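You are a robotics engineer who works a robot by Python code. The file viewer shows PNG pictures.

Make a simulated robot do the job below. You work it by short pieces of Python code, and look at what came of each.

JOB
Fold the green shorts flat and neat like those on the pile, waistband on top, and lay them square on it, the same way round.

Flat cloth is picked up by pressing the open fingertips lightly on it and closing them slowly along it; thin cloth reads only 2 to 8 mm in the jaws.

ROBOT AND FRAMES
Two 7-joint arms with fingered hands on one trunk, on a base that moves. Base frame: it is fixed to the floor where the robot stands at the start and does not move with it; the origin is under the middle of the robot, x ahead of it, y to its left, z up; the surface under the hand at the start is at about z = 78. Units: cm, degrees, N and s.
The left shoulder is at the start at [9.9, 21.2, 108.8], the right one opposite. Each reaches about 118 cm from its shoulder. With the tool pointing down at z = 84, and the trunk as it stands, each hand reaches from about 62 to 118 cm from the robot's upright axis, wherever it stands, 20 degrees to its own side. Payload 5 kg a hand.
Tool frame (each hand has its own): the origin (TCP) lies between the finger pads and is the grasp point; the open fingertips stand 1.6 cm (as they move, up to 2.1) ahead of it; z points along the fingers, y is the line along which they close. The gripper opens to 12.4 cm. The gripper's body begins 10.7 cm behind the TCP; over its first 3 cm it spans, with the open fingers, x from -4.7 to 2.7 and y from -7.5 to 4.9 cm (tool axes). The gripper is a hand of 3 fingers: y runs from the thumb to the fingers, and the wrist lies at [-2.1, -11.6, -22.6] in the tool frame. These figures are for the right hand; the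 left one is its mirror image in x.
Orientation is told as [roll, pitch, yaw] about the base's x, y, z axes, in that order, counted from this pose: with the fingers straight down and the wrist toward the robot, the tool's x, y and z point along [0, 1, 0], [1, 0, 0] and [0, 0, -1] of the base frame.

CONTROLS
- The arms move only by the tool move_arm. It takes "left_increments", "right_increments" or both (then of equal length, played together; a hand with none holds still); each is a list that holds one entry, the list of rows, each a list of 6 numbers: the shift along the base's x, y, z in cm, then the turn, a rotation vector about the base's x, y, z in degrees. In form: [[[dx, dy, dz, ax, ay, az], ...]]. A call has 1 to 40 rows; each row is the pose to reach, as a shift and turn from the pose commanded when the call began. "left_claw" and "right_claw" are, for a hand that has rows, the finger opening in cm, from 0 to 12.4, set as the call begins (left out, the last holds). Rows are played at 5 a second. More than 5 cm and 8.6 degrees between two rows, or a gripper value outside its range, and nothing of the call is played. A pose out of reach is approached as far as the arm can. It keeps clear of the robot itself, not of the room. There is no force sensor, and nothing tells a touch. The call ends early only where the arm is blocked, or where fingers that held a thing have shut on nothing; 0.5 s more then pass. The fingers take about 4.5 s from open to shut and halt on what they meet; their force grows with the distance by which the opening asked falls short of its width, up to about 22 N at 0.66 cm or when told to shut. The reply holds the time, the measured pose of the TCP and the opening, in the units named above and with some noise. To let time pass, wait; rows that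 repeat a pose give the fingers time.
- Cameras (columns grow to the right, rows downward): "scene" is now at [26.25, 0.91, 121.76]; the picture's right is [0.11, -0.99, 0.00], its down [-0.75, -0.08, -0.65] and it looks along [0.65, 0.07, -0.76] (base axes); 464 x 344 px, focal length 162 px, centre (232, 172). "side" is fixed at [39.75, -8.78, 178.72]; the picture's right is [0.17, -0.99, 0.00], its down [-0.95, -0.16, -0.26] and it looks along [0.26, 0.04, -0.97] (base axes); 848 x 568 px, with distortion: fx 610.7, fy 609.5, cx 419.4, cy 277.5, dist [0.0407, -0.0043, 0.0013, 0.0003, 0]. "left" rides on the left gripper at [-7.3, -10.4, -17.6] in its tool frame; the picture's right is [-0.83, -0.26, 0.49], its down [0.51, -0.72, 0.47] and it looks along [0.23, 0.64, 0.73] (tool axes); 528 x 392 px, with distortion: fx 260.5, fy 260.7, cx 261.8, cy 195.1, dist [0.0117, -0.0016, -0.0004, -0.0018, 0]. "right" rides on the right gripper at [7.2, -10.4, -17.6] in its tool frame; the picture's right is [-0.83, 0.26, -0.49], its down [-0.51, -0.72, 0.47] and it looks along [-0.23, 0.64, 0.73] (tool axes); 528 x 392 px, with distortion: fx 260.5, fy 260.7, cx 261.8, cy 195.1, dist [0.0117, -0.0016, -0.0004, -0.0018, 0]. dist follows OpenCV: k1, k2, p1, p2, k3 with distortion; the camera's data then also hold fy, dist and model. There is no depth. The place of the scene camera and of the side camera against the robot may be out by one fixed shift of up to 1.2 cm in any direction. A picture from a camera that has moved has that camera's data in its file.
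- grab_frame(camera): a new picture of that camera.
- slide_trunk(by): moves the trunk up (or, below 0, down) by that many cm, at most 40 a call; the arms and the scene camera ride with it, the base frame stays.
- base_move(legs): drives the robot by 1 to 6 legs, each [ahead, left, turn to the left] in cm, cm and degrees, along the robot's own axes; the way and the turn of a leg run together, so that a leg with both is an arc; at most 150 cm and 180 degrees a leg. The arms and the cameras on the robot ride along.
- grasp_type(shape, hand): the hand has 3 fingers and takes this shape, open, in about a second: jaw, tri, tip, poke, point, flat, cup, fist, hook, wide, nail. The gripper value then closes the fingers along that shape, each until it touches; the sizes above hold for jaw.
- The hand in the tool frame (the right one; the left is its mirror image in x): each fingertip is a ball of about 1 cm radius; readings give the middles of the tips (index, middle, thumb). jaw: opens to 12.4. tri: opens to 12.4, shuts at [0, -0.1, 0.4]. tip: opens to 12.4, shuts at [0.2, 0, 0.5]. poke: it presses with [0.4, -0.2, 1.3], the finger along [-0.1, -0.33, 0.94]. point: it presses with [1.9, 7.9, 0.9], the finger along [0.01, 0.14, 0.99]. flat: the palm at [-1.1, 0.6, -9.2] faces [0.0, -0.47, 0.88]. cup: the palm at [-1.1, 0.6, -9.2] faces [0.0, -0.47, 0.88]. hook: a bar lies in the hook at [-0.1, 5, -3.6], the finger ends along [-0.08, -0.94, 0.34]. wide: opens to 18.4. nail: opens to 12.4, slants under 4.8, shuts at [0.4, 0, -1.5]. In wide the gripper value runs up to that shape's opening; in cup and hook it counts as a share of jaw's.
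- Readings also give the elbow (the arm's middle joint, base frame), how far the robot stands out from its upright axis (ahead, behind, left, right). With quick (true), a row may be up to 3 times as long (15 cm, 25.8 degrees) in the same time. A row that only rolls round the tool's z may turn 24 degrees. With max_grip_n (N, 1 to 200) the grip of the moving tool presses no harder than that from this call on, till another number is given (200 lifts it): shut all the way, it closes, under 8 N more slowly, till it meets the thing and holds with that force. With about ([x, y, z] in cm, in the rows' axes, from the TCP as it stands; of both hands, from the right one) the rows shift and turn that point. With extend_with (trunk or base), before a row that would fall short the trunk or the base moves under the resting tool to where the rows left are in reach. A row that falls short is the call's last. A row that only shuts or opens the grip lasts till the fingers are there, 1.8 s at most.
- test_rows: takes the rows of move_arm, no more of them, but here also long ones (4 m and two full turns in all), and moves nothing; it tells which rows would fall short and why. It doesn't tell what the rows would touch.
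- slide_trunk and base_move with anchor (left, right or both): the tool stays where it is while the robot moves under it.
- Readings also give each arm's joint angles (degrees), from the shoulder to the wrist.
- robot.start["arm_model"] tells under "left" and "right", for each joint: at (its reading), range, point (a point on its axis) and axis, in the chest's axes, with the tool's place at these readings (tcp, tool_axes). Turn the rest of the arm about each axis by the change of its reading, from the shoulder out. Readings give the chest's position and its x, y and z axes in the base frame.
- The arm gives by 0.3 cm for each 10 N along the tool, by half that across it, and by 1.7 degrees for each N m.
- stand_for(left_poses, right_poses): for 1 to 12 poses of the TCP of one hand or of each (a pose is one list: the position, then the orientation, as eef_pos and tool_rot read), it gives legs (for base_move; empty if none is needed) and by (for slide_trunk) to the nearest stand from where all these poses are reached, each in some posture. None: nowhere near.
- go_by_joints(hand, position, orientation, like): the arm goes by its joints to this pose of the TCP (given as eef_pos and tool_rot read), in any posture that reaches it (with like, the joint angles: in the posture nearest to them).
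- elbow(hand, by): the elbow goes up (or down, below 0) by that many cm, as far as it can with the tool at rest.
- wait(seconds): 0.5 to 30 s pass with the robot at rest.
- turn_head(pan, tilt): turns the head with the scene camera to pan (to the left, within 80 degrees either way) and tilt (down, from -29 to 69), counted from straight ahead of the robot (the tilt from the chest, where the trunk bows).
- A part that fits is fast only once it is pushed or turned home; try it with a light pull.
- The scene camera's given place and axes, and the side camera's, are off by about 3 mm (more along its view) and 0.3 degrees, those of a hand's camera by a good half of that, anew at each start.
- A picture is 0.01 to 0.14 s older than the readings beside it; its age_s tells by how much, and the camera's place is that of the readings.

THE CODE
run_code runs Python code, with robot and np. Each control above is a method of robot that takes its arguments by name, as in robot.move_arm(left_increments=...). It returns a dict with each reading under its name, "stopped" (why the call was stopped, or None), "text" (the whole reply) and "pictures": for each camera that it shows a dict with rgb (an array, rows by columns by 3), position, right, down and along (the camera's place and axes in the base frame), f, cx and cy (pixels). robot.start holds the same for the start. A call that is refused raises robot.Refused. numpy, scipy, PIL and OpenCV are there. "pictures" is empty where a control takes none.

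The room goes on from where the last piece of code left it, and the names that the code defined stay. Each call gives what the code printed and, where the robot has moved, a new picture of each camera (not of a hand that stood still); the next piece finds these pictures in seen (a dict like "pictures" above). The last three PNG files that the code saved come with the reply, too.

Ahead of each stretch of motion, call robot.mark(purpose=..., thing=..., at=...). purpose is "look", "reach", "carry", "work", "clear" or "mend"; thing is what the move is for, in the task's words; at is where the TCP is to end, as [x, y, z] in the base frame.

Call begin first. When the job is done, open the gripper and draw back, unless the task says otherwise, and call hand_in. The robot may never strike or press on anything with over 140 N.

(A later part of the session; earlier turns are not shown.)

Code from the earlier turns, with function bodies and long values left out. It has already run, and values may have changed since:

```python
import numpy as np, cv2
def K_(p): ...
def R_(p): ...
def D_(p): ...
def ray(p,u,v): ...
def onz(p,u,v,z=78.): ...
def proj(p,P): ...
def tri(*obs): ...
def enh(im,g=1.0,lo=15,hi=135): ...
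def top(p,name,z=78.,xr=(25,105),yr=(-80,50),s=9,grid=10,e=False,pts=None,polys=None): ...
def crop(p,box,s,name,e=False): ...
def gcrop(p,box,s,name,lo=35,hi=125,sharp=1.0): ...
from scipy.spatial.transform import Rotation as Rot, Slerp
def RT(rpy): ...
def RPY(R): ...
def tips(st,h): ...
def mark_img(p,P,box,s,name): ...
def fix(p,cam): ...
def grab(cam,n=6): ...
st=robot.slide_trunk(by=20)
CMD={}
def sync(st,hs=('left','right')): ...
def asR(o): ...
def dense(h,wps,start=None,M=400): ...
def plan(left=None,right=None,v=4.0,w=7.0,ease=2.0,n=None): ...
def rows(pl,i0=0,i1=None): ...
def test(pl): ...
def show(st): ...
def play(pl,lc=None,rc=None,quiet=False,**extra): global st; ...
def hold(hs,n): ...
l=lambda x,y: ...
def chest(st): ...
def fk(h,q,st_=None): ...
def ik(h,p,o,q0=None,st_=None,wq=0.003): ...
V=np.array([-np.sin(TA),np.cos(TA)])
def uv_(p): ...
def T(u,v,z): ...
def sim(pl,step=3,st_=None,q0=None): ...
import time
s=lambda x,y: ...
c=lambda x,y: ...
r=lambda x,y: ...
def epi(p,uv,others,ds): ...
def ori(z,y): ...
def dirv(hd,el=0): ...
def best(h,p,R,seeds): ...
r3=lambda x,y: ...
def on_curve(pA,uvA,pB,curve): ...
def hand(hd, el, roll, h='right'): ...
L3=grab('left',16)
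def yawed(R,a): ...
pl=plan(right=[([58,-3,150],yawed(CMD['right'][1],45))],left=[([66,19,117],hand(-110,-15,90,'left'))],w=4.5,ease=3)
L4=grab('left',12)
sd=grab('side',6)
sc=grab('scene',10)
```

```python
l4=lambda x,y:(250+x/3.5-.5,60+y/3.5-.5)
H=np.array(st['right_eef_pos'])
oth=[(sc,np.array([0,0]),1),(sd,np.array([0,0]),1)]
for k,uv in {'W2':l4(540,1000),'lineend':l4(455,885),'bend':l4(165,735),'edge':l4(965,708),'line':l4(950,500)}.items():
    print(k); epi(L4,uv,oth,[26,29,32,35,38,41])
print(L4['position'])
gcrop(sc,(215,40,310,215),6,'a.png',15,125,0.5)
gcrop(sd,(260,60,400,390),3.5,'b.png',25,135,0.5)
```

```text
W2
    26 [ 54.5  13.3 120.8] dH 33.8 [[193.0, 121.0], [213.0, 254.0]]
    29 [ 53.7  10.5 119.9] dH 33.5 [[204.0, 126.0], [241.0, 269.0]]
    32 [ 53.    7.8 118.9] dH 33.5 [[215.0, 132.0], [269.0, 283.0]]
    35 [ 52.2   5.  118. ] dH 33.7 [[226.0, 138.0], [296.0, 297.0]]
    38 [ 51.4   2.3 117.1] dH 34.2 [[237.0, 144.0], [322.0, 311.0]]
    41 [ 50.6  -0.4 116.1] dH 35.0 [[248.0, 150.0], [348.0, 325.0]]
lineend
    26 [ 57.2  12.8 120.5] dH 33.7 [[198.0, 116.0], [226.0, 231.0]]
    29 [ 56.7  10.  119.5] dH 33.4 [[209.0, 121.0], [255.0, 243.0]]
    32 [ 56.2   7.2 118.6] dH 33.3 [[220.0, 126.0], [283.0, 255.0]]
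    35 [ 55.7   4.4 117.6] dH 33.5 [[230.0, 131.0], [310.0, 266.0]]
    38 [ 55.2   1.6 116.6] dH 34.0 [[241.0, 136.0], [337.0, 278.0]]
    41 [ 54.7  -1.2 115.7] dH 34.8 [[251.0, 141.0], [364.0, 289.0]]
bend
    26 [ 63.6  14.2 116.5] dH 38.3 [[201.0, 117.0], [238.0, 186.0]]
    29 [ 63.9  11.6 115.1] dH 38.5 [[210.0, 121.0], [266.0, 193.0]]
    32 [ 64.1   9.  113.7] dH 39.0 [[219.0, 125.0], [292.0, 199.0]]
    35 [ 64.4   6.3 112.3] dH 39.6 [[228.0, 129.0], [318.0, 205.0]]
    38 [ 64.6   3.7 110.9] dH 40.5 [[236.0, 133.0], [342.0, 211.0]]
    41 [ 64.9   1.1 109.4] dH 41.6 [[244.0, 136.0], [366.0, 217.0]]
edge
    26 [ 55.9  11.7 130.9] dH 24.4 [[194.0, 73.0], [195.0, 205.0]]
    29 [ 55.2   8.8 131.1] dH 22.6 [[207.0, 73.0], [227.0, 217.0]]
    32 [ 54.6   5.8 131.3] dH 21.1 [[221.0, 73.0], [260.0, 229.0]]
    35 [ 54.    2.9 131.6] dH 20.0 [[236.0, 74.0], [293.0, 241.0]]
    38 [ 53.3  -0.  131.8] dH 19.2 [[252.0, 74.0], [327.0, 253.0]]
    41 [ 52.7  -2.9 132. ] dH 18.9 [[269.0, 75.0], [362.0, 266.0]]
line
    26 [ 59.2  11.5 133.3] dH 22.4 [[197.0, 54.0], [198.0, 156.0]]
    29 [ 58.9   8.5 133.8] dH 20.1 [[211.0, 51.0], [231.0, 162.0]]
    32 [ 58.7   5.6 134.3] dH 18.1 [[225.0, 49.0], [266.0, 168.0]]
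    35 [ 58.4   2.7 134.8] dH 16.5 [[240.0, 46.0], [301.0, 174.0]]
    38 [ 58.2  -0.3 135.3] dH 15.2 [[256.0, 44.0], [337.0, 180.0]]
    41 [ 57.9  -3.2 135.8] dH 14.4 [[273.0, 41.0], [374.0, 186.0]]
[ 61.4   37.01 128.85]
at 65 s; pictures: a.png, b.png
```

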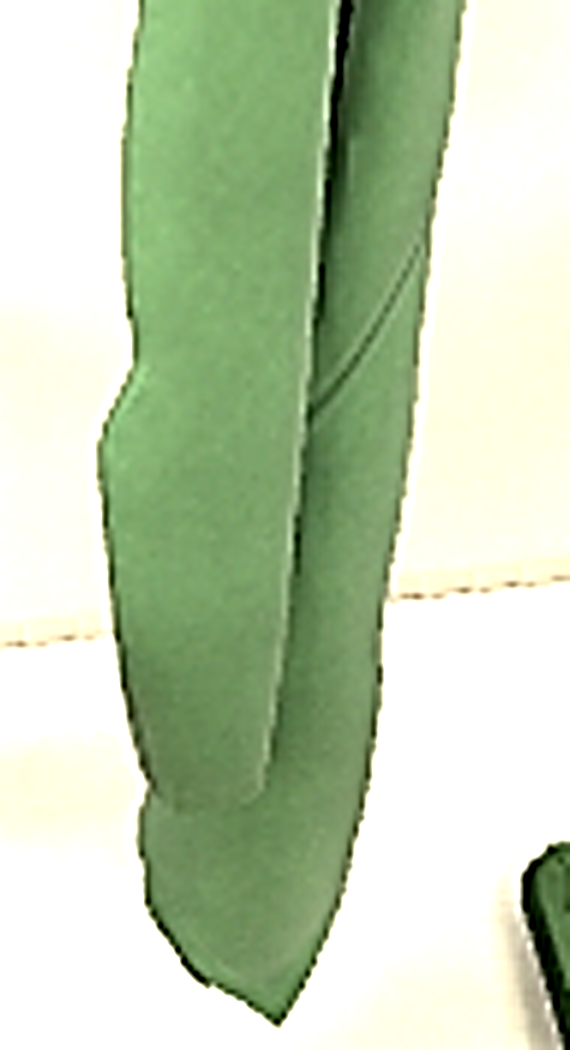

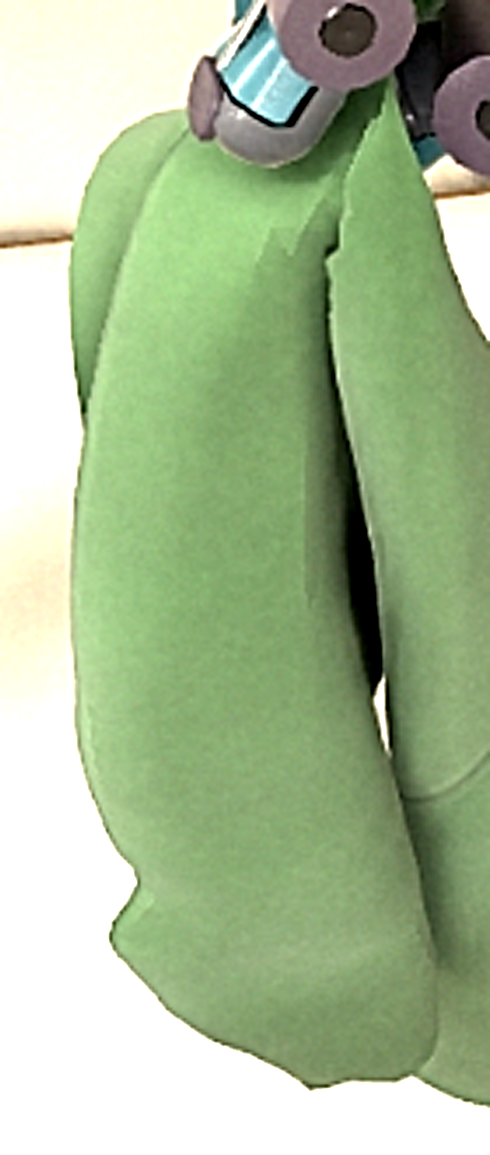

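```python
def moved(p,p0,p1,a):
    Rz=Rot.from_euler('z',a,degrees=True).as_matrix(); q=dict(p)
    q['position']=Rz@(p['position']-np.array(p0))+np.array(p1)
    for k in('right','down','along'): q[k]=Rz@p[k]
    return q
L3m=moved(L3,[62.92,-1.01,150.22],st['right_eef_pos'],45)
oth=[(L3m,np.array([330,130]),6)]
for k,uv in {'W2':l4(540,1000),'lineend':l4(455,885),'s2':l4(370,870),'bend':l4(165,735),'edge':l4(965,708),'legcorner':l4(428,1100),'farleg':l4(178,688)}.items():
    print(k); epi(L4,uv,oth,[32,35,38,41,44,47])
print(tri((sc,215+100/6,40+440/6),(sd,260+112/3.5,60+935/3.5)))
print(tri((sc,215+278/6,40+1022/6),(sd,417,383)))
print(tri((sc,215+262/6,40+795/6),(sd,260+425/3.5,60+1072/3.5)))
gcrop(L4,(330,250,528,392),6,'a.png',10,105,0.6)
```

```text
W2
    32 [ 53.    7.8 118.9] dH 33.5 [[-80.0, 575.0]]
    35 [ 52.2   5.  118. ] dH 33.7 [[29.0, 629.0]]
    38 [ 51.4   2.3 117.1] dH 34.2 [[143.0, 687.0]]
    41 [ 50.6  -0.4 116.1] dH 35.0 [[264.0, 747.0]]
    44 [ 49.8  -3.2 115.2] dH 35.9 [[392.0, 811.0]]
    47 [ 49.   -5.9 114.3] dH 37.1 [[527.0, 878.0]]
lineend
    32 [ 56.2   7.2 118.6] dH 33.3 [[-64.0, 557.0]]
    35 [ 55.7   4.4 117.6] dH 33.5 [[38.0, 605.0]]
    38 [ 55.2   1.6 116.6] dH 34.0 [[143.0, 655.0]]
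    41 [ 54.7  -1.2 115.7] dH 34.8 [[253.0, 706.0]]
    44 [ 54.2  -4.  114.7] dH 35.7 [[366.0, 759.0]]
    47 [ 53.7  -6.8 113.7] dH 36.9 [[483.0, 814.0]]
s2
    32 [ 57.6   7.6 116.7] dH 35.2 [[-89.0, 603.0]]
    35 [ 57.3   4.9 115.6] dH 35.5 [[6.0, 653.0]]
    38 [ 56.9   2.1 114.5] dH 36.2 [[103.0, 705.0]]
    41 [ 56.5  -0.6 113.3] dH 37.0 [[203.0, 759.0]]
    44 [ 56.2  -3.4 112.2] dH 38.1 [[306.0, 814.0]]
    47 [ 55.8  -6.1 111. ] dH 39.4 [[411.0, 870.0]]
bend
    32 [ 64.1   9.  113.7] dH 39.0 [[-144.0, 627.0]]
    35 [ 64.4   6.3 112.3] dH 39.6 [[-68.0, 672.0]]
    38 [ 64.6   3.7 110.9] dH 40.5 [[8.0, 718.0]]
    41 [ 64.9   1.1 109.4] dH 41.6 [[83.0, 763.0]]
    44 [ 65.1  -1.6 108. ] dH 42.9 [[158.0, 808.0]]
    47 [ 65.4  -4.2 106.6] dH 44.3 [[233.0, 853.0]]
edge
    32 [ 54.6   5.8 131.3] dH 21.1 [[36.0, 91.0]]
    35 [ 54.    2.9 131.6] dH 20.0 [[163.0, 86.0]]
    38 [ 53.3  -0.  131.8] dH 19.2 [[297.0, 81.0]]
    41 [ 52.7  -2.9 132. ] dH 18.9 [[439.0, 75.0]]
    44 [ 52.   -5.8 132.3] dH 19.1 [[590.0, 69.0]]
    47 [ 51.4  -8.8 132.5] dH 19.7 [[752.0, 62.0]]
legcorner
    32 [ 52.3   9.5 115.3] dH 37.6 [[-158.0, 712.0]]
    35 [ 51.5   6.9 114. ] dH 38.1 [[-59.0, 782.0]]
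    38 [ 50.6   4.3 112.7] dH 38.9 [[44.0, 856.0]]
    41 [ 49.8   1.8 111.4] dH 39.9 [[153.0, 934.0]]
    44 [ 48.9  -0.8 110.2] dH 41.1 [[268.0, 1016.0]]
    47 [ 48.1  -3.4 108.9] dH 42.5 [[390.0, 1103.0]]
farleg
    32 [ 65.2   8.5 114.8] dH 38.0 [[-128.0, 587.0]]
    35 [ 65.5   5.8 113.5] dH 38.6 [[-52.0, 628.0]]
    38 [ 65.9   3.2 112.2] dH 39.4 [[24.0, 669.0]]
    41 [ 66.2   0.5 110.9] dH 40.4 [[99.0, 710.0]]
    44 [ 66.6  -2.2 109.5] dH 41.6 [[173.0, 750.0]]
    47 [ 66.9  -4.9 108.2] dH 43.0 [[247.0, 790.0]]
(array([ 47.76890868,   2.79230252, 126.91818756]), [0.24, 0.24])
(array([48.37671019, -7.68750928, 90.08913767]), [0.28, 0.28])
(array([ 47.50669847,  -4.04523378, 111.34964016]), [0.21, 0.21])
at 65 s; pictures: a.png
```

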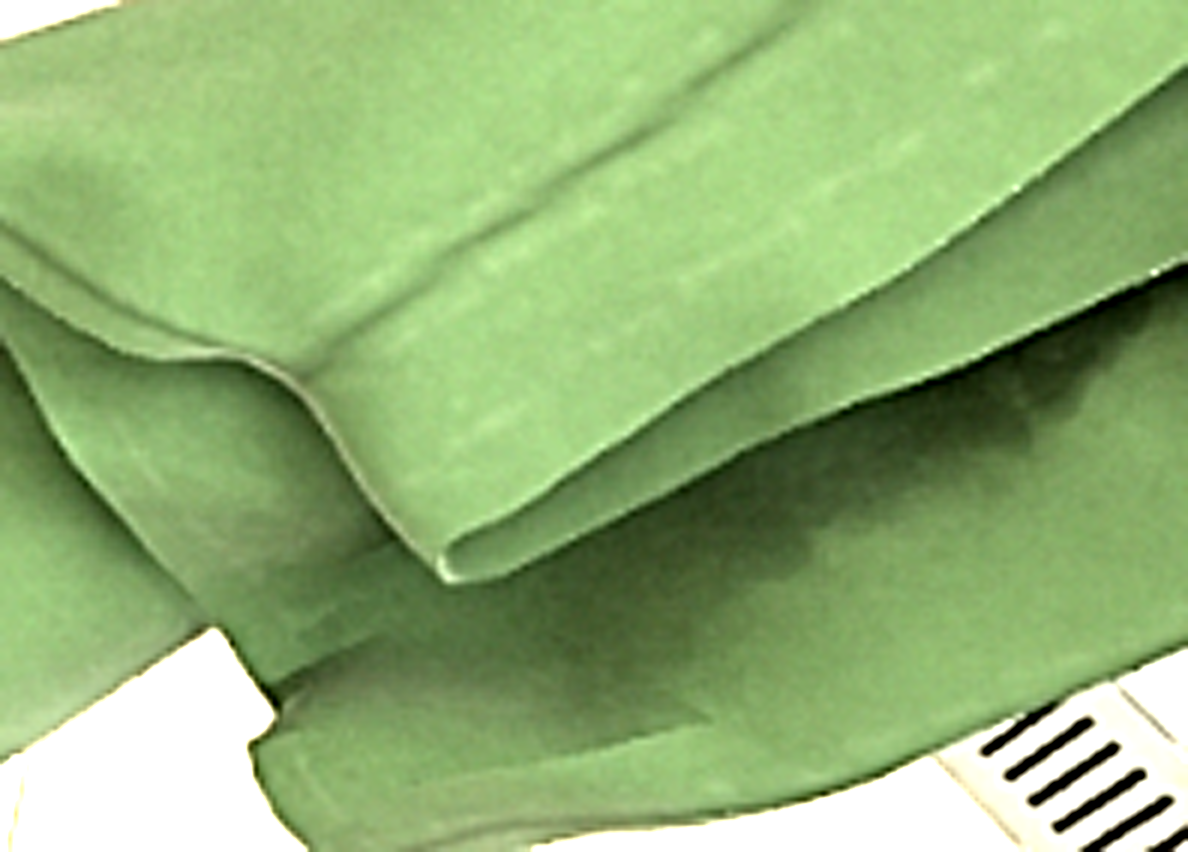

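```python
P4=np.array(st['right_eef_pos'])
pl=plan(right=[([60,-3,150],yawed(CMD['right'][1],-42))],left=[([63,16.5,119.5],hand(-97,-8,90,'left'))],w=4,ease=3)
robot.mark(purpose='reach',thing='waistband of the green shorts',at=[61,5,119])
play(pl,lc=6)
for i in range(3): time.sleep(2.5); L5=grab('left',1)
L5=grab('left',12); sd=grab('side',6); sc=grab('scene',10)
gcrop(L5,(230,130,528,392),4,'a.png',10,115,0.6)
```

```text
t 68.1 stopped: None
left [62.9, 16.49, 119.63] [-82.2, -0.1, -7.1] gap 6.0 q [41.8, 55.2, -10.9, 119.6, 108.4, -40.2, 46.5] elb [18.39, 60.12, 103.39]
right [59.86, -3.01, 150.19] [42.5, -38.8, 27.2] gap 0.0 q [92.6, 39.8, -23.3, 119.9, -95.9, 60.1, -135.7] elb [42.39, -50.7, 118.7]
at 70 s; pictures: scene, right, left, side, a.png
```

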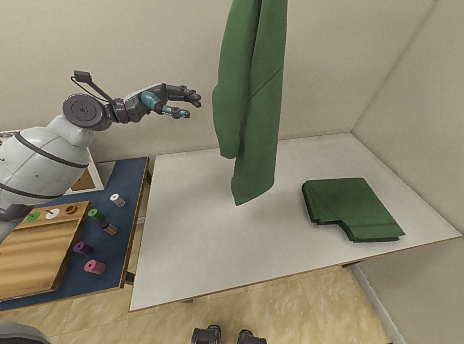

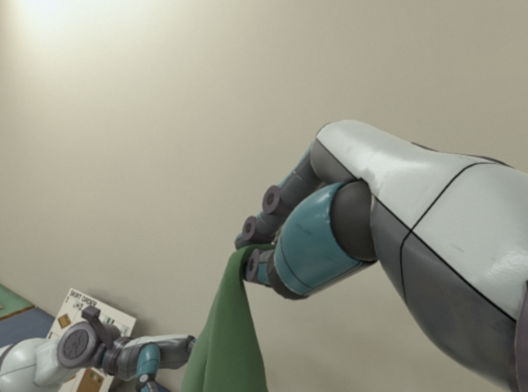

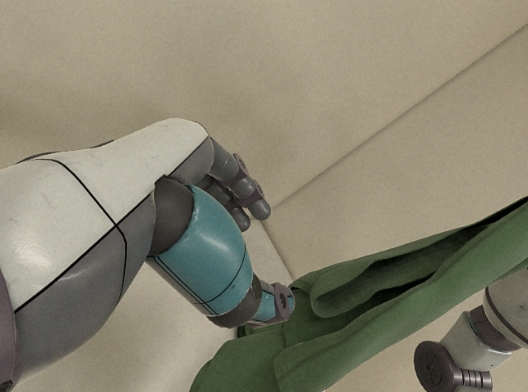

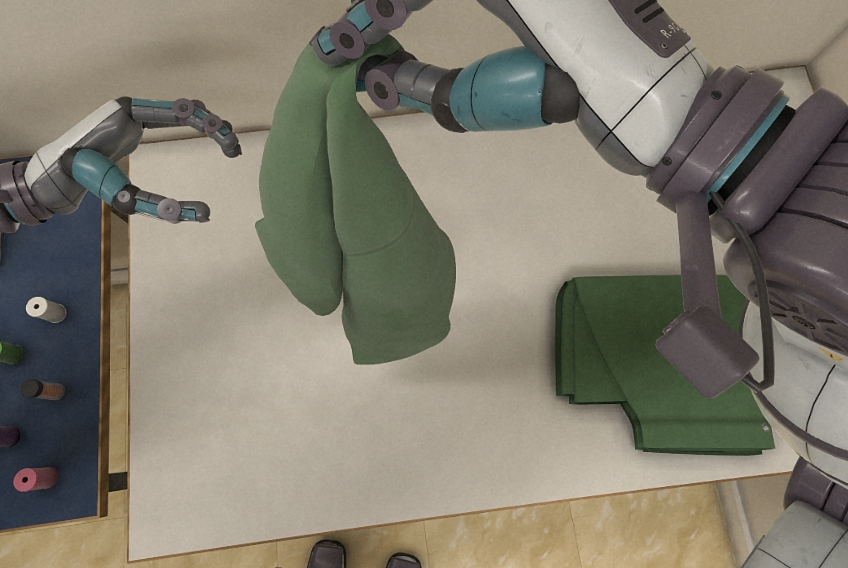

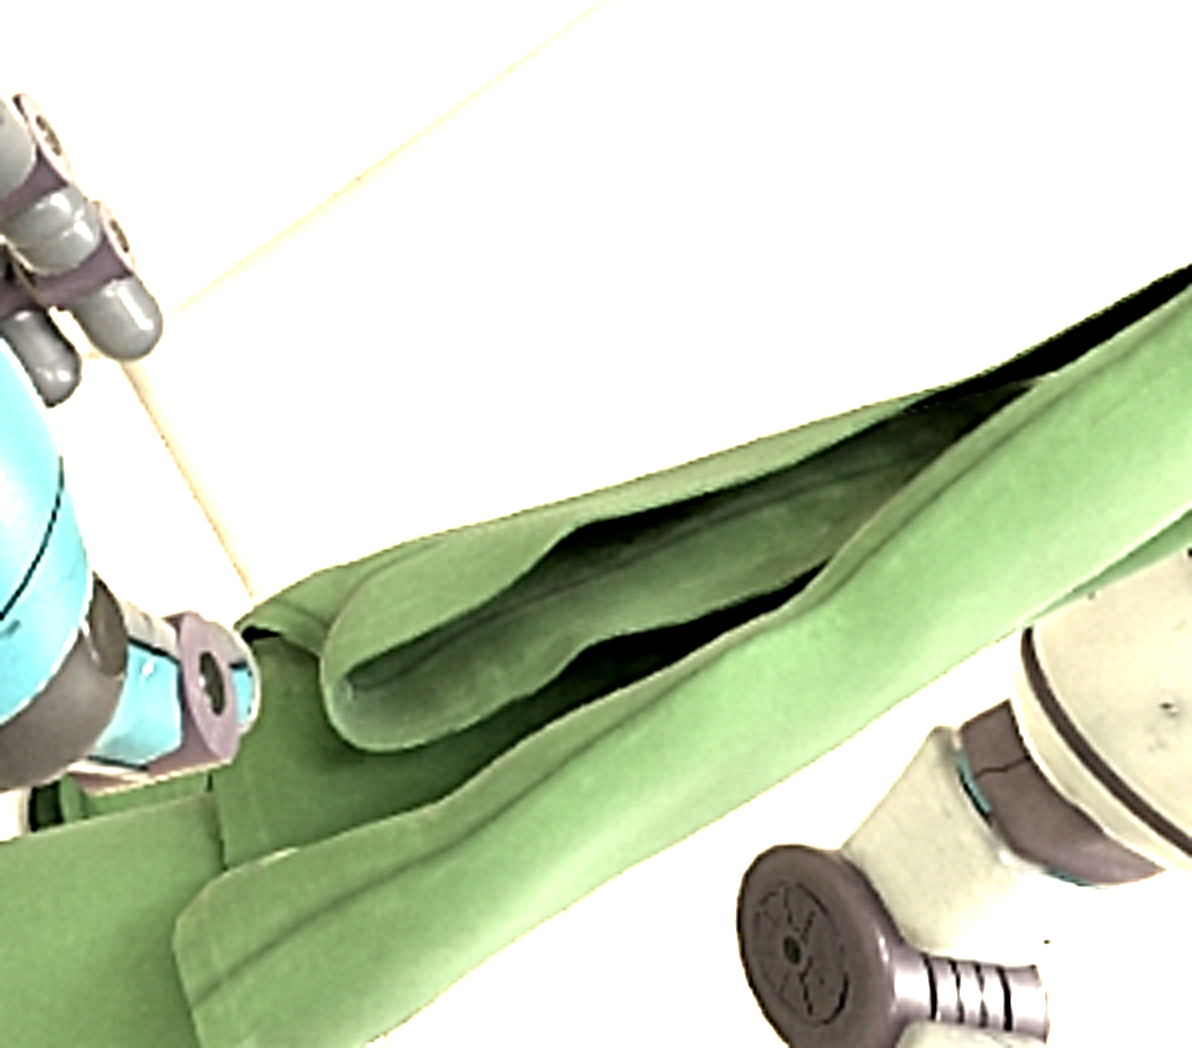

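```python
l5=lambda x,y:(230+x/4-.5,130+y/4-.5)
L4m=moved(L4,P4,st['right_eef_pos'],-41.7); L3n=moved(L3,[62.92,-1.01,150.22],st['right_eef_pos'],3.3)
k4=lambda x,y:(330+x/6-.5,250+y/6-.5)
print('W2',tri((L5,*l5(335,695)),(L4m,*k4(445,570))))
outer4=[k4(445,555),k4(540,510),k4(700,385),k4(930,255),k4(1188,65)]
inner4=[k4(450,582),k4(510,575),k4(760,445),k4(960,362),k4(1188,262)]
seam4=[k4(445,570),k4(380,500),k4(300,385),k4(240,355),k4(160,358),k4(0,272)]
leg4=[k4(255,745),k4(310,850),k4(530,846),k4(760,812),k4(1000,715),k4(1188,642)]
for nm,pts,cv in [('outer',[(345,672),(420,635),(510,585),(580,527),(750,475)],outer4),('inner',[(350,735),(400,750),(520,700),(590,645),(750,600)],inner4),('seam',[(325,665),(345,610),(380,570)],seam4),('leg',[(200,890),(330,840),(440,798),(560,715),(750,622)],leg4)]:
    for q in pts: print(nm,q,on_curve(L5,l5(*q),L4m,cv))
print(tips(st,'left').round(1),L5['position'])
print(tri((sc,212.5,95),(sd,256,222)),tri((sc,221,156),(sd,310,307)))
gcrop(sd,(240,170,360,330),6,'a.png',25,135,0.5)
gcrop(sc,(200,60,260,170),9,'b.png',15,125,0.5)
```

```text
W2 (array([ 59.40301517,   5.7407104 , 117.45208421]), [0.08, 0.08])
outer (345, 672) (array([ 59.8,   5.7, 118.1]), np.float64(0.1))
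outer (420, 635) (array([ 59.8,   5.5, 120.4]), np.float64(0.3))
outer (510, 585) (array([ 59.9,   4.9, 123. ]), np.float64(0.5))
outer (580, 527) (array([ 60.3,   4.9, 125.4]), np.float64(0.2))
outer (750, 475) (array([ 59.8,   3.7, 129.4]), np.float64(0.5))
inner (350, 735) (array([ 58.4,   5.5, 117.4]), np.float64(0.4))
inner (400, 750) (array([ 57.6,   5.1, 118.3]), np.float64(0.3))
inner (520, 700) (array([ 57.4,   4.7, 121.7]), np.float64(0.3))
inner (590, 645) (array([ 57.8,   4.8, 124. ]), np.float64(0.1))
inner (750, 600) (array([ 57.2,   4.4, 127.8]), np.float64(0.4))
seam (325, 665) (array([ 60.6,   3.8, 116.8]), np.float64(0.0))
seam (345, 610) (array([ 61.9,   2.8, 117.8]), np.float64(7.6))
seam (380, 570) (array([ 62.4,   2.8, 119.4]), np.float64(19.9))
leg (200, 890) (array([ 56.5,   7.9, 112.9]), np.float64(0.3))
leg (330, 840) (array([ 56.2,   8.8, 117.2]), np.float64(0.1))
leg (440, 798) (array([ 56. ,   9. , 120.2]), np.float64(0.5))
leg (560, 715) (array([ 56.4,   9. , 123.4]), np.float64(0.7))
leg (750, 622) (array([ 56.5,   8.3, 127.7]), np.float64(15.9))
[[ 66.7  15.4 120.4]
 [ 66.9  15.7 118.1]
 [ 58.8  16.6 119.6]] [ 54.65  34.3  129.28]
(array([ 56.75166431,   8.21176075, 126.06326375]), [0.15, 0.15]) (array([ 52.73625487,   5.75481382, 110.95030795]), [0.85, 0.85])
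at 70 s; pictures: a.png, b.png
```

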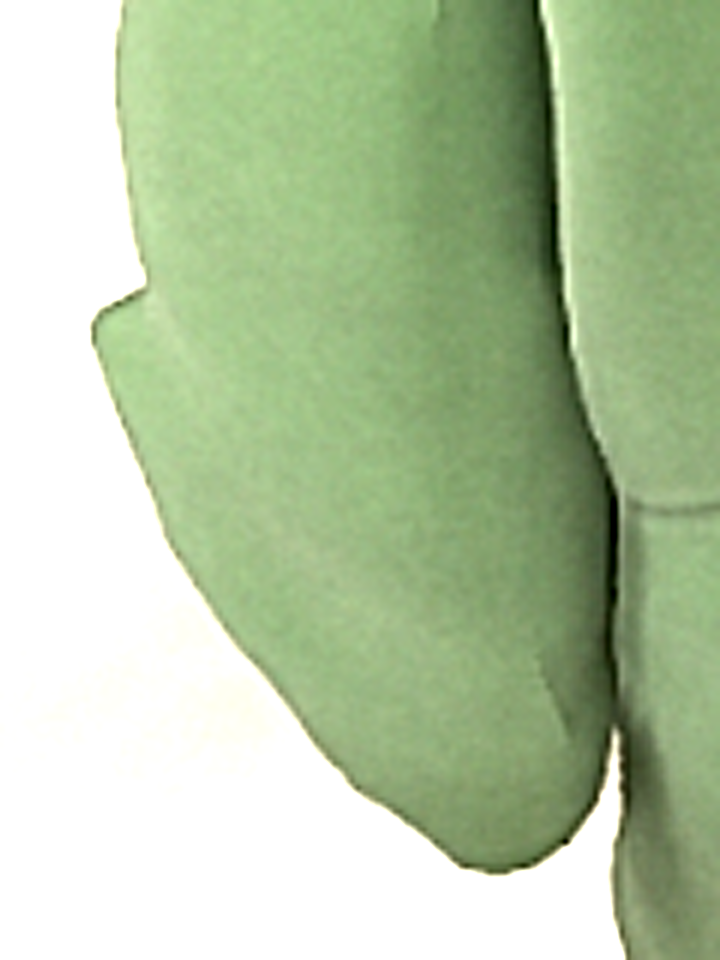

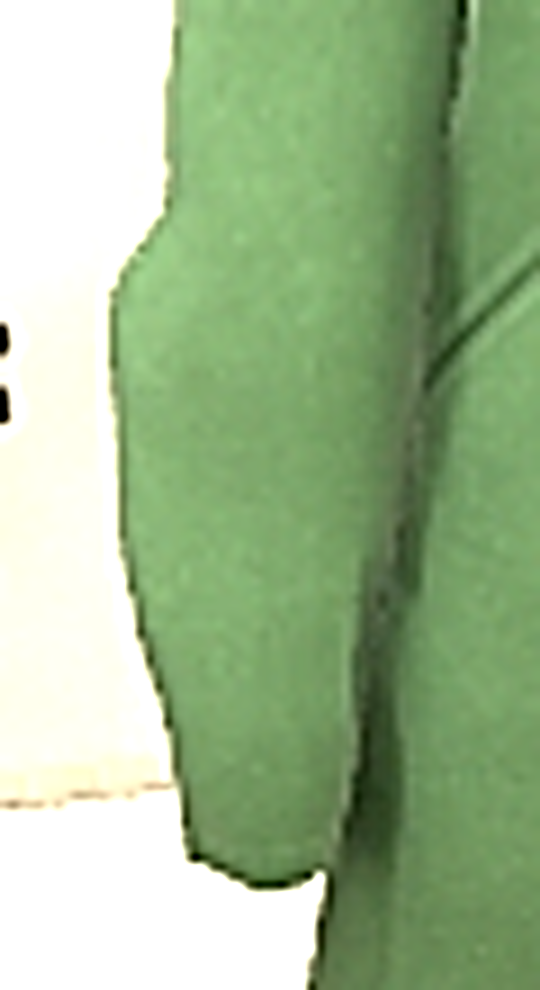

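```python
Rg=hand(-88,-6,90,'left')
pl=plan(left=[([62.5,10,119.5],hand(-93,-7,90,'left')),([61.1,7.5,119.4],Rg),([60.1,5.7,119.4],Rg),([60.2,3.3,119.4],Rg)],v=1.6,w=4,ease=2)
play(pl,lc=7)
L6=grab('left',6)
gcrop(L6,(180,130,480,392),4,'a.png',10,115,0.6)
```

```text
t 72.7 stopped: None
left [60.08, 3.25, 119.52] [-84.1, 0.0, 1.9] gap 6.92 q [45.4, 46.0, -22.3, 133.6, 58.6, -35.9, 89.9] elb [22.22, 54.61, 98.29]
right [59.9, -3.01, 150.2] [42.5, -38.8, 27.2] gap 0.0 q [92.7, 39.8, -23.3, 119.8, -95.9, 60.2, -135.7] elb [42.49, -50.7, 118.69]
at 73 s; pictures: scene, left, side, a.png
```

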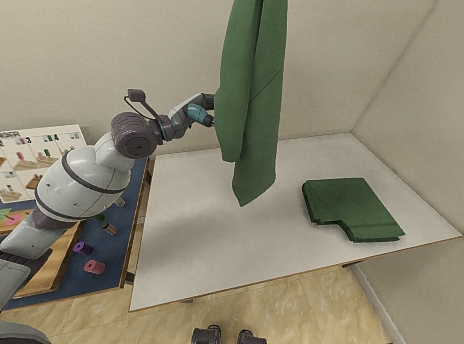

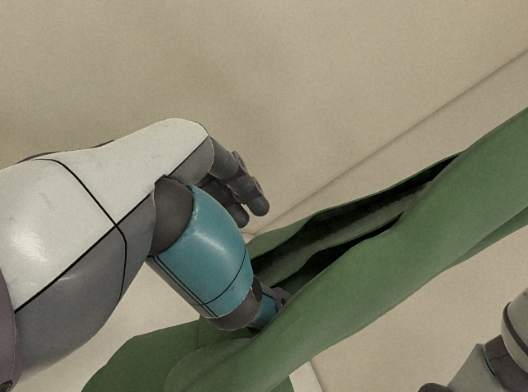

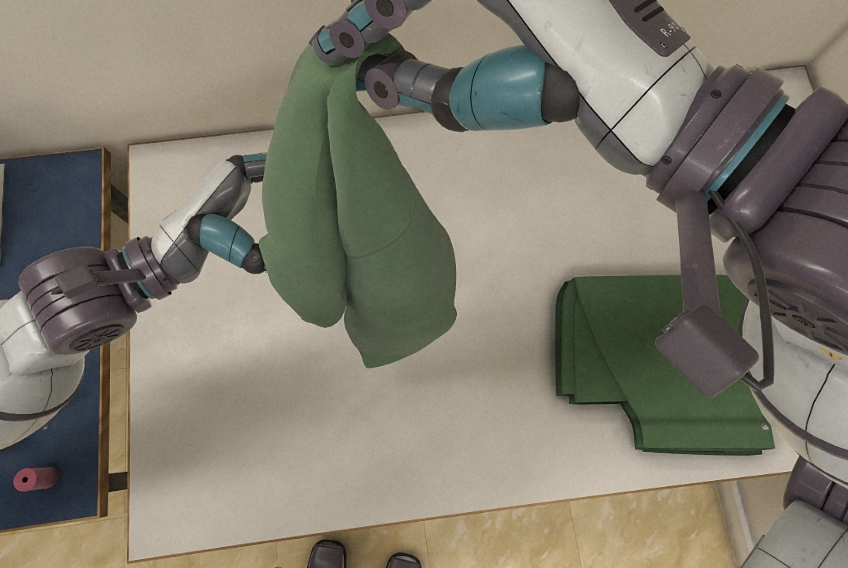

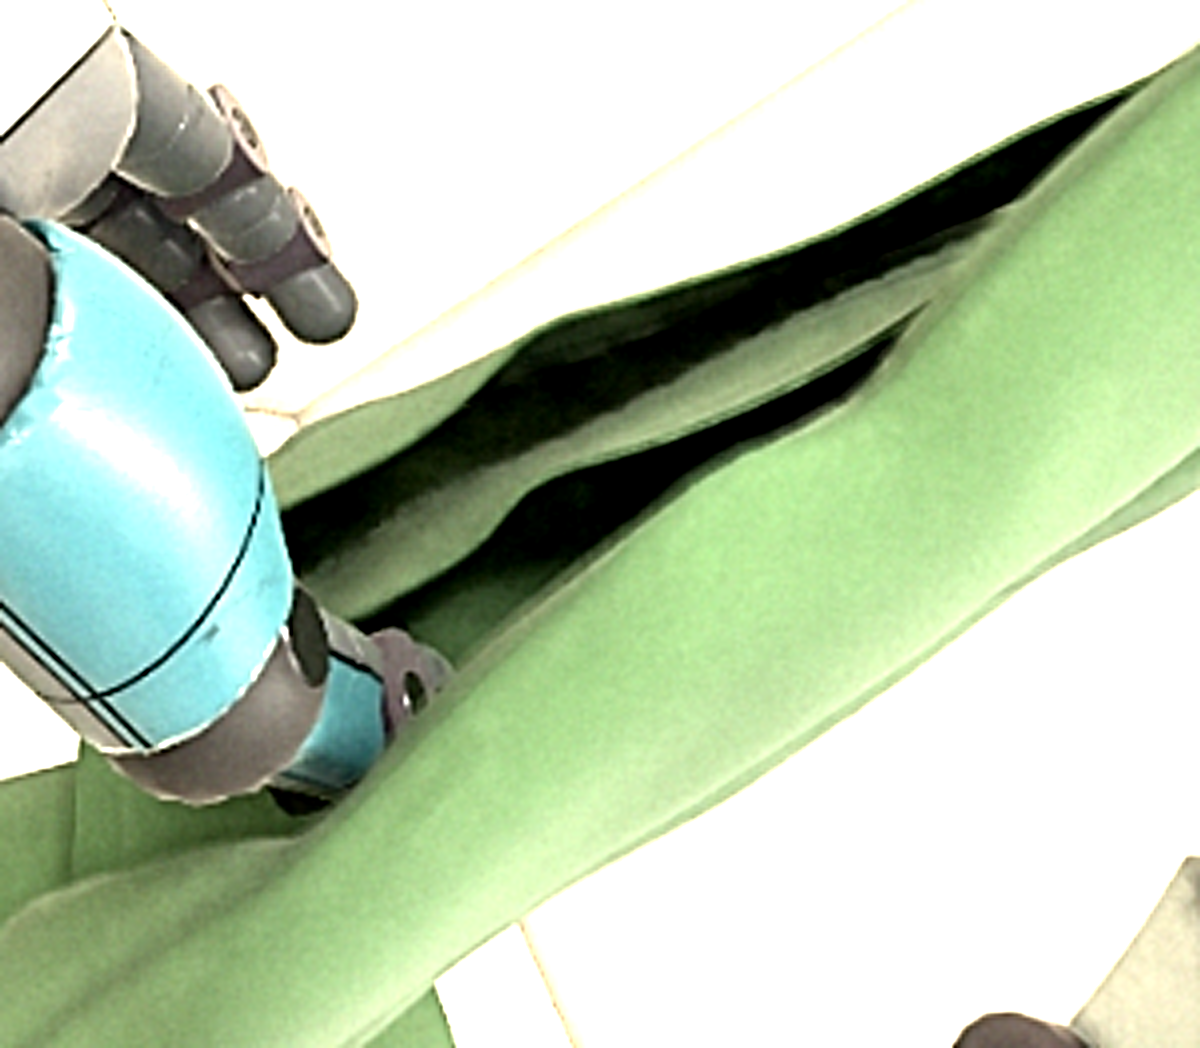

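```python
play(hold(['left'],3),lc=0)
print(st['left_fingertips'])
L6=grab('left',4)
gcrop(L6,(180,130,480,392),4,'a.png',10,115,0.6)
```

```text
t 78.2 stopped: None
left [60.08, 3.3, 119.57] [-84.1, -0.1, 1.9] gap 0.0 q [45.4, 46.1, -22.2, 133.6, 58.6, -35.9, 89.9] elb [22.1, 54.7, 98.32]
right [59.91, -2.99, 150.16] [42.5, -38.8, 27.2] gap 0.0 q [92.6, 39.8, -23.4, 119.9, -95.9, 60.1, -135.7] elb [42.49, -50.7, 118.69]
[[-0.47, 0.64, 0.53], [1.49, 0.22, 0.45], [0.16, -1.15, 0.39]]
at 78 s; pictures: scene, left, side, a.png
```

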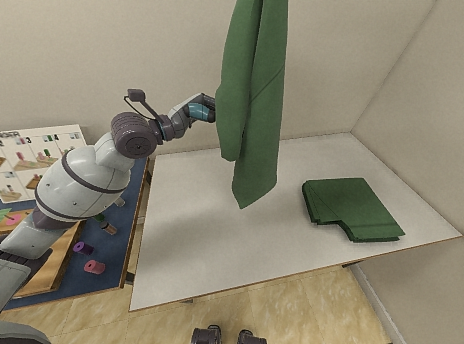

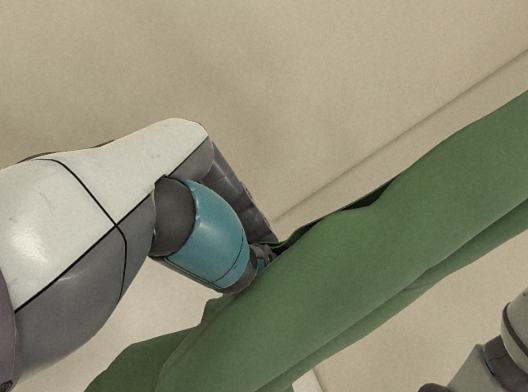

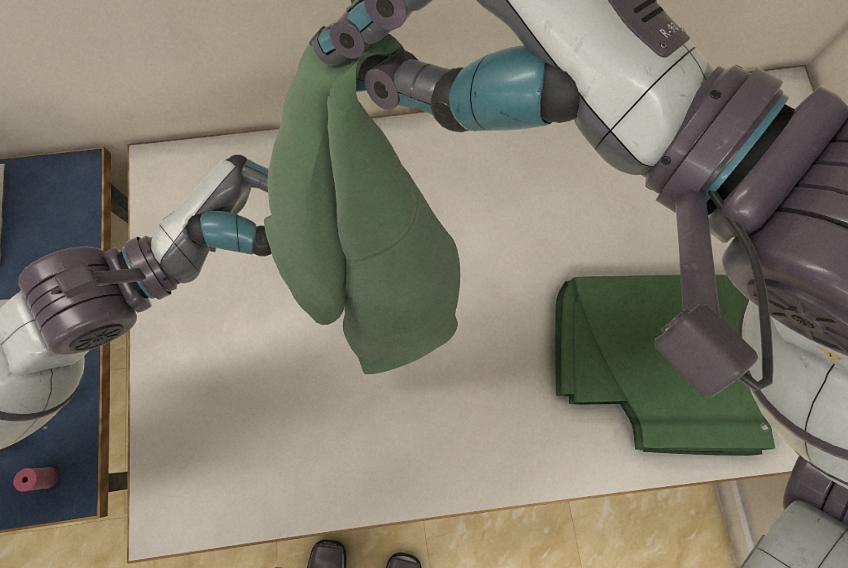

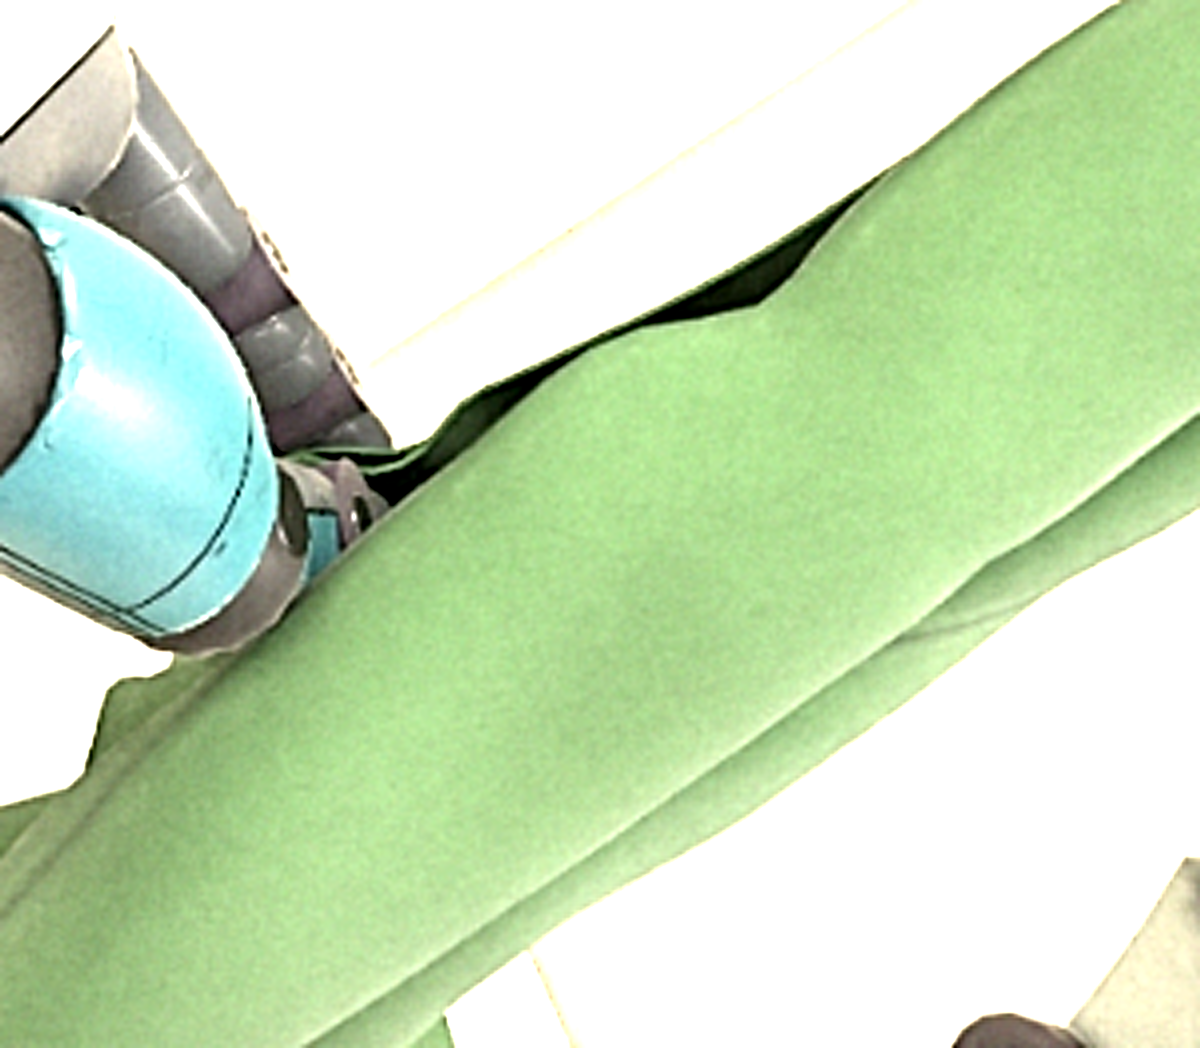

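```python
c0=(CMD['left'][0]+CMD['right'][0])/2; d0=CMD['left'][0]-CMD['right'][0]
c1=T(30,-35,134); d1=np.r_[V,0]*32.5
Rl0,Rr0=CMD['left'][1],CMD['right'][1]
Rl1=hand(-73,-50,90,'left'); Rr1=hand(85,-45,15)
def sl(A,B,t): return Slerp([0,1],Rot.from_matrix([A,B]))(t).as_matrix()
Lw=[];Rw=[]
for t in (.25,.5,.75,1):
    d=(1-t)*d0/np.linalg.norm(d0)+t*d1/np.linalg.norm(d1); d*=((1-t)*np.linalg.norm(d0)+t*32.5)/np.linalg.norm(d); cc=(1-t)*c0+t*c1
    Lw.append((cc+d/2,sl(Rl0,Rl1,t))); Rw.append((cc-d/2,sl(Rr0,Rr1,t)))
pl=plan(left=Lw,right=Rw,v=2.5,w=5,ease=3); sim(pl,7)
robot.mark(purpose='work',thing='green shorts',at=list(map(float,Lw[-1][0])))
play(pl)
for i in range(2): time.sleep(2.5); grab('scene',1)
sc=grab('scene',10); sd=grab('side',6)
gcrop(sc,(100,0,370,240),4,'a.png',15,135,0.5)
```

```text
left 0 [ 60.   4. 119.] [-83.   0.   2.] q [ 45.  46. -21. 134.  59. -37.  90.] err 0.0 0.0 elb [22. 55. 98.] wr [ 48.  26. 120.]
left 7 [ 54.  16. 126.] [-59.   1.  11.] q [ 49.  72.  -7. 143.  73. -54.  95.] err 0.0 0.0 elb [ 16.  67. 117.] wr [ 39.  34. 136.]
left 13 [ 51.  21. 134.] [-40.   0.  17.] q [ 85.  73. -20. 141.  85. -83.  94.] err 0.0 0.0 elb [ 21.  67. 125.] wr [ 35.  33. 150.]
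right 0 [ 60.  -3. 150.] [ 42. -39.  28.] q [  94.   42.  -26.  120.  -94.   57. -137.] err 0.0 0.0 elb [ 42. -52. 120.] wr [ 51. -27. 155.]
right 7 [ 61. -10. 143.] [ 27. -43.  48.] q [  80.   37.  -10.  116.  -82.   69. -167.] err 0.0 0.0 elb [ 40. -50. 111.] wr [ 55. -34. 149.]
right 13 [ 60. -10. 134.] [ 15. -43.  64.] q [  71.   22.    1.  121.  -90.   88. -172.] err 2.5 7.8 elb [ 41. -39. 102.] wr [ 54. -33. 144.]
t 81.2 stopped: None
left [52.31, 18.8, 129.43] [-51.5, 1.2, 13.3] gap 0.0 q [59.3, 77.3, -7.9, 142.7, 80.3, -62.6, 94.4] elb [15.38, 67.7, 121.89]
right [60.53, -10.46, 140.07] [23.6, -43.8, 52.5] gap 0.0 q [74.8, 22.7, 1.8, 116.4, -88.4, 84.3, -172.4] elb [42.89, -39.82, 104.31]
at 85 s; pictures: scene, right, left, side, a.png
```

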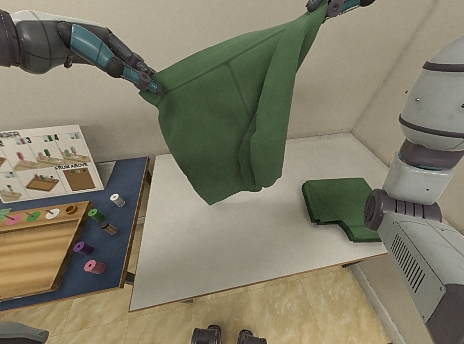

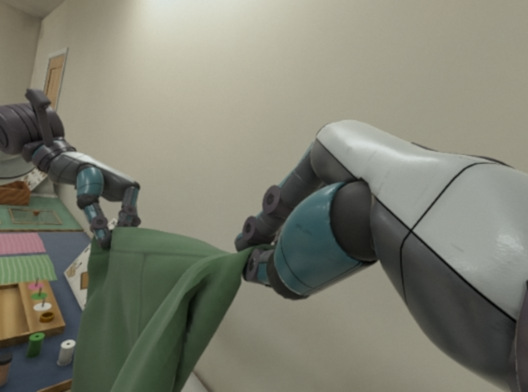

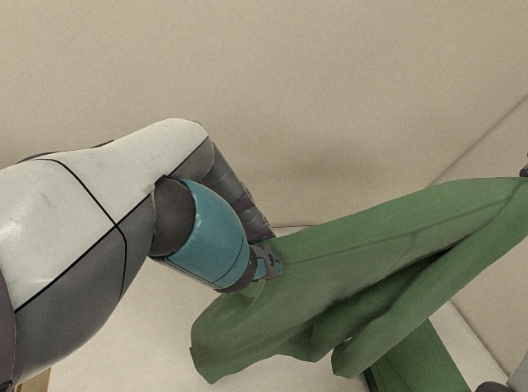

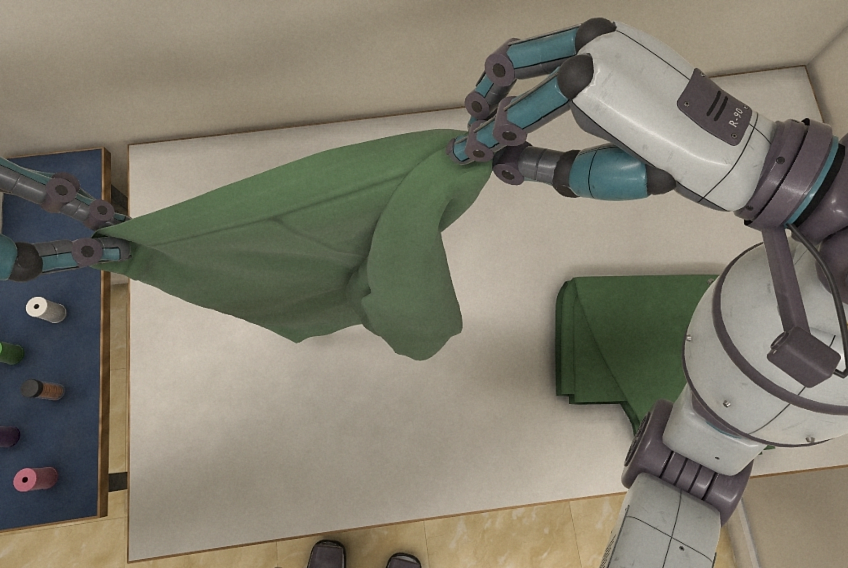

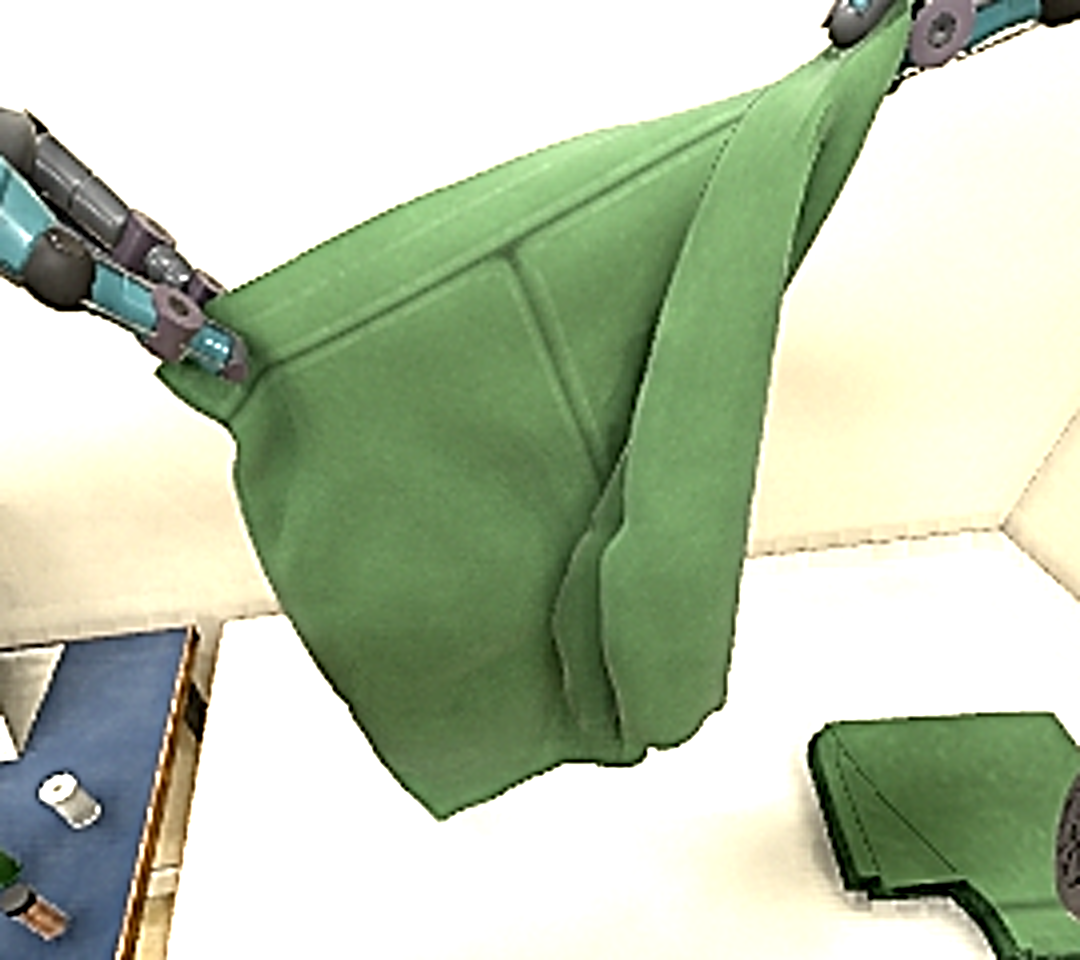

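```python
print(st['text'])
r=robot.test_rows(left_increments=[[[0,0,0,0,0,0]]],right_increments=[[[0,0,0,0,0,0]]]); print(r['text']); print(tips(st,'left').round(1),tips(st,'right').round(1))
sync(st)
for P in ([62,-12,134],[68,-11,115],[76,-7,84]):
  for hd in (40,65,90):
    for el in (-15,-40):
        for ro in (-45,-80):
            print(P,hd,el,ro,best('right',P,hand(hd,el,ro),[[150,55,-120,110,-160,-40,-110]]))
```

```text
time: 81.2
left_eef_pos: [52.31, 18.8, 129.43]
left_tool_rot: [-51.5, 1.2, 13.3]
left_finger_gap: 0.0
left_shape: jaw
left_fingertips: [[-0.42, 0.57, 0.63], [1.49, 0.22, 0.45], [0.06, -1.13, 0.43]]
left_joint angles: [59.3, 77.3, -7.9, 142.7, 80.3, -62.6, 94.4]
left_elbow: [15.38, 67.7, 121.89]
right_eef_pos: [60.53, -10.46, 140.07]
right_tool_rot: [23.6, -43.8, 52.5]
right_finger_gap: 0.0
right_shape: jaw
right_fingertips: [[1.25, 0.19, 0.51], [-1.55, 0.23, 0.35], [-0.11, -1.25, 0.39]]
right_joint angles: [74.8, 22.7, 1.8, 116.4, -88.4, 84.3, -172.4]
right_elbow: [42.89, -39.82, 104.31]
right hand out of reach, approached as far as the arm can: row 10 (row 10: joint 7 at its end (1 is at the shoulder); short by 0.7 cm and 1.0 degrees)
left joints allow a turn about the tool's z of: [250.0, -90.0]
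right joints allow a turn about the tool's z of: [360.0, 0.0]
trunk travel left (down, up): [-47.6, 8.7]
robot x, y, heading: [-0.22, 0.36, -0.1]
stands out: [66.0, 26.0, 77.0, 48.0]
chest position: [4.05, -0.05, 129.39]
chest axes: [[0.9222, 0.0, -0.3866], [0.0002, 1.0, 0.0003], [0.3866, -0.0004, 0.9222]]
head pan, tilt: [6.1, 49.3]
every row is in reach
left fingertips at the last pose, as now bent (base frame): [[53.2, 18.3, 129.3], [52.5, 19.5, 127.9], [51.3, 18.4, 129.1]]
right fingertips at the last pose, as now bent (base frame): [[59.6, -9.6, 140.3], [62.2, -10.7, 139.6], [60.2, -11.0, 138.9]]
[[ 53.   18.2 129.4]
 [ 52.4  19.4 128. ]
 [ 51.3  18.2 129.1]] [[ 59.5  -9.5 140.2]
 [ 62.  -10.6 139.5]
 [ 60.1 -10.9 138.9]]
[62, -12, 134] 40 -15 -45 q[115, 77, -86, 129, -147, -15, -160] elb[20, -67, 130] wr[50, -35, 133]
[62, -12, 134] 40 -15 -80 q[167, 68, -137, 123, -164, -30, -165] elb[20, -65, 144] wr[53, -35, 140]
[62, -12, 134] 40 -40 -45 no(1.0,2.5)
[62, -12, 134] 40 -40 -80 no(3.5,8.2)
[62, -12, 134] 65 -15 -45 q[133, 68, -109, 112, -155, -50, -147] elb[26, -64, 135] wr[61, -37, 133]
[62, -12, 134] 65 -15 -80 q[156, 60, -131, 107, -164, -63, -169] elb[27, -61, 145] wr[63, -37, 140]
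[62, -12, 134] 65 -40 -45 q[164, 58, -137, 109, -164, -51, -126] elb[25, -60, 148] wr[62, -36, 143]
[62, -12, 134] 65 -40 -80 no(0.9,2.4)
[62, -12, 134] 90 -15 -45 q[132, 56, -110, 95, -157, -80, -142] elb[34, -59, 137] wr[72, -36, 133]
[62, -12, 134] 90 -15 -80 q[147, 48, -127, 90, -164, -92, -172] elb[35, -55, 146] wr[74, -34, 140]
[62, -12, 134] 90 -40 -45 q[153, 48, -131, 93, -164, -81, -131] elb[33, -55, 149] wr[72, -34, 143]
[62, -12, 134] 90 -40 -80 no(0.7,2.0)
[68, -11, 115] 40 -15 -45 q[77, 67, -66, 118, -157, -23, -172] elb[24, -64, 117] wr[56, -34, 114]
[68, -11, 115] 40 -15 -80 no(2.1,9.3)
[68, -11, 115] 40 -40 -45 q[138, 64, -126, 119, -156, -16, -147] elb[28, -63, 137] wr[58, -32, 124]
[68, -11, 115] 40 -40 -80 q[156, 49, -147, 112, -164, -33, -160] elb[32, -56, 149] wr[62, -31, 129]
[68, -11, 115] 65 -15 -45 q[113, 60, -108, 101, -156, -57, -164] elb[33, -61, 128] wr[67, -36, 114]
[68, -11, 115] 65 -15 -80 no(2.6,11.4)
[68, -11, 115] 65 -40 -45 q[140, 54, -132, 102, -164, -50, -143] elb[34, -59, 140] wr[68, -35, 124]
[68, -11, 115] 65 -40 -80 no(1.0,2.9)
[68, -11, 115] 90 -15 -45 q[117, 47, -114, 82, -160, -88, -156] elb[41, -54, 130] wr[78, -35, 114]
[68, -11, 115] 90 -15 -80 no(3.2,13.7)
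[68, -11, 115] 90 -40 -45 q[138, 41, -136, 85, -164, -81, -148] elb[41, -51, 142] wr[78, -33, 124]
[68, -11, 115] 90 -40 -80 no(2.6,9.3)
[76, -7, 84] 40 -15 -45 no(1.8,10.2)
[76, -7, 84] 40 -15 -80 no(4.5,25.9)
[76, -7, 84] 40 -40 -45 q[89, 49, -100, 91, -157, -23, -170] elb[37, -55, 114] wr[66, -28, 93]
[76, -7, 84] 40 -40 -80 no(1.0,5.8)
[76, -7, 84] 65 -15 -45 no(0.3,1.7)
[76, -7, 84] 65 -15 -80 no(6.1,21.5)
[76, -7, 84] 65 -40 -45 q[105, 37, -124, 72, -160, -57, -163] elb[45, -47, 121] wr[76, -31, 93]
[76, -7, 84] 65 -40 -80 no(2.0,11.1)
[76, -7, 84] 90 -15 -45 q[87, 14, -117, 18, -158, -115, -166] elb[48, -29, 107] wr[86, -31, 83]
[76, -7, 84] 90 -15 -80 no(4.3,23.7)
[76, -7, 84] 90 -40 -45 q[104, 22, -133, 46, -164, -90, -162] elb[50, -36, 119] wr[86, -29, 93]
[76, -7, 84] 90 -40 -80 no(4.3,13.7)
at 85 s; pictures: scene, side
```

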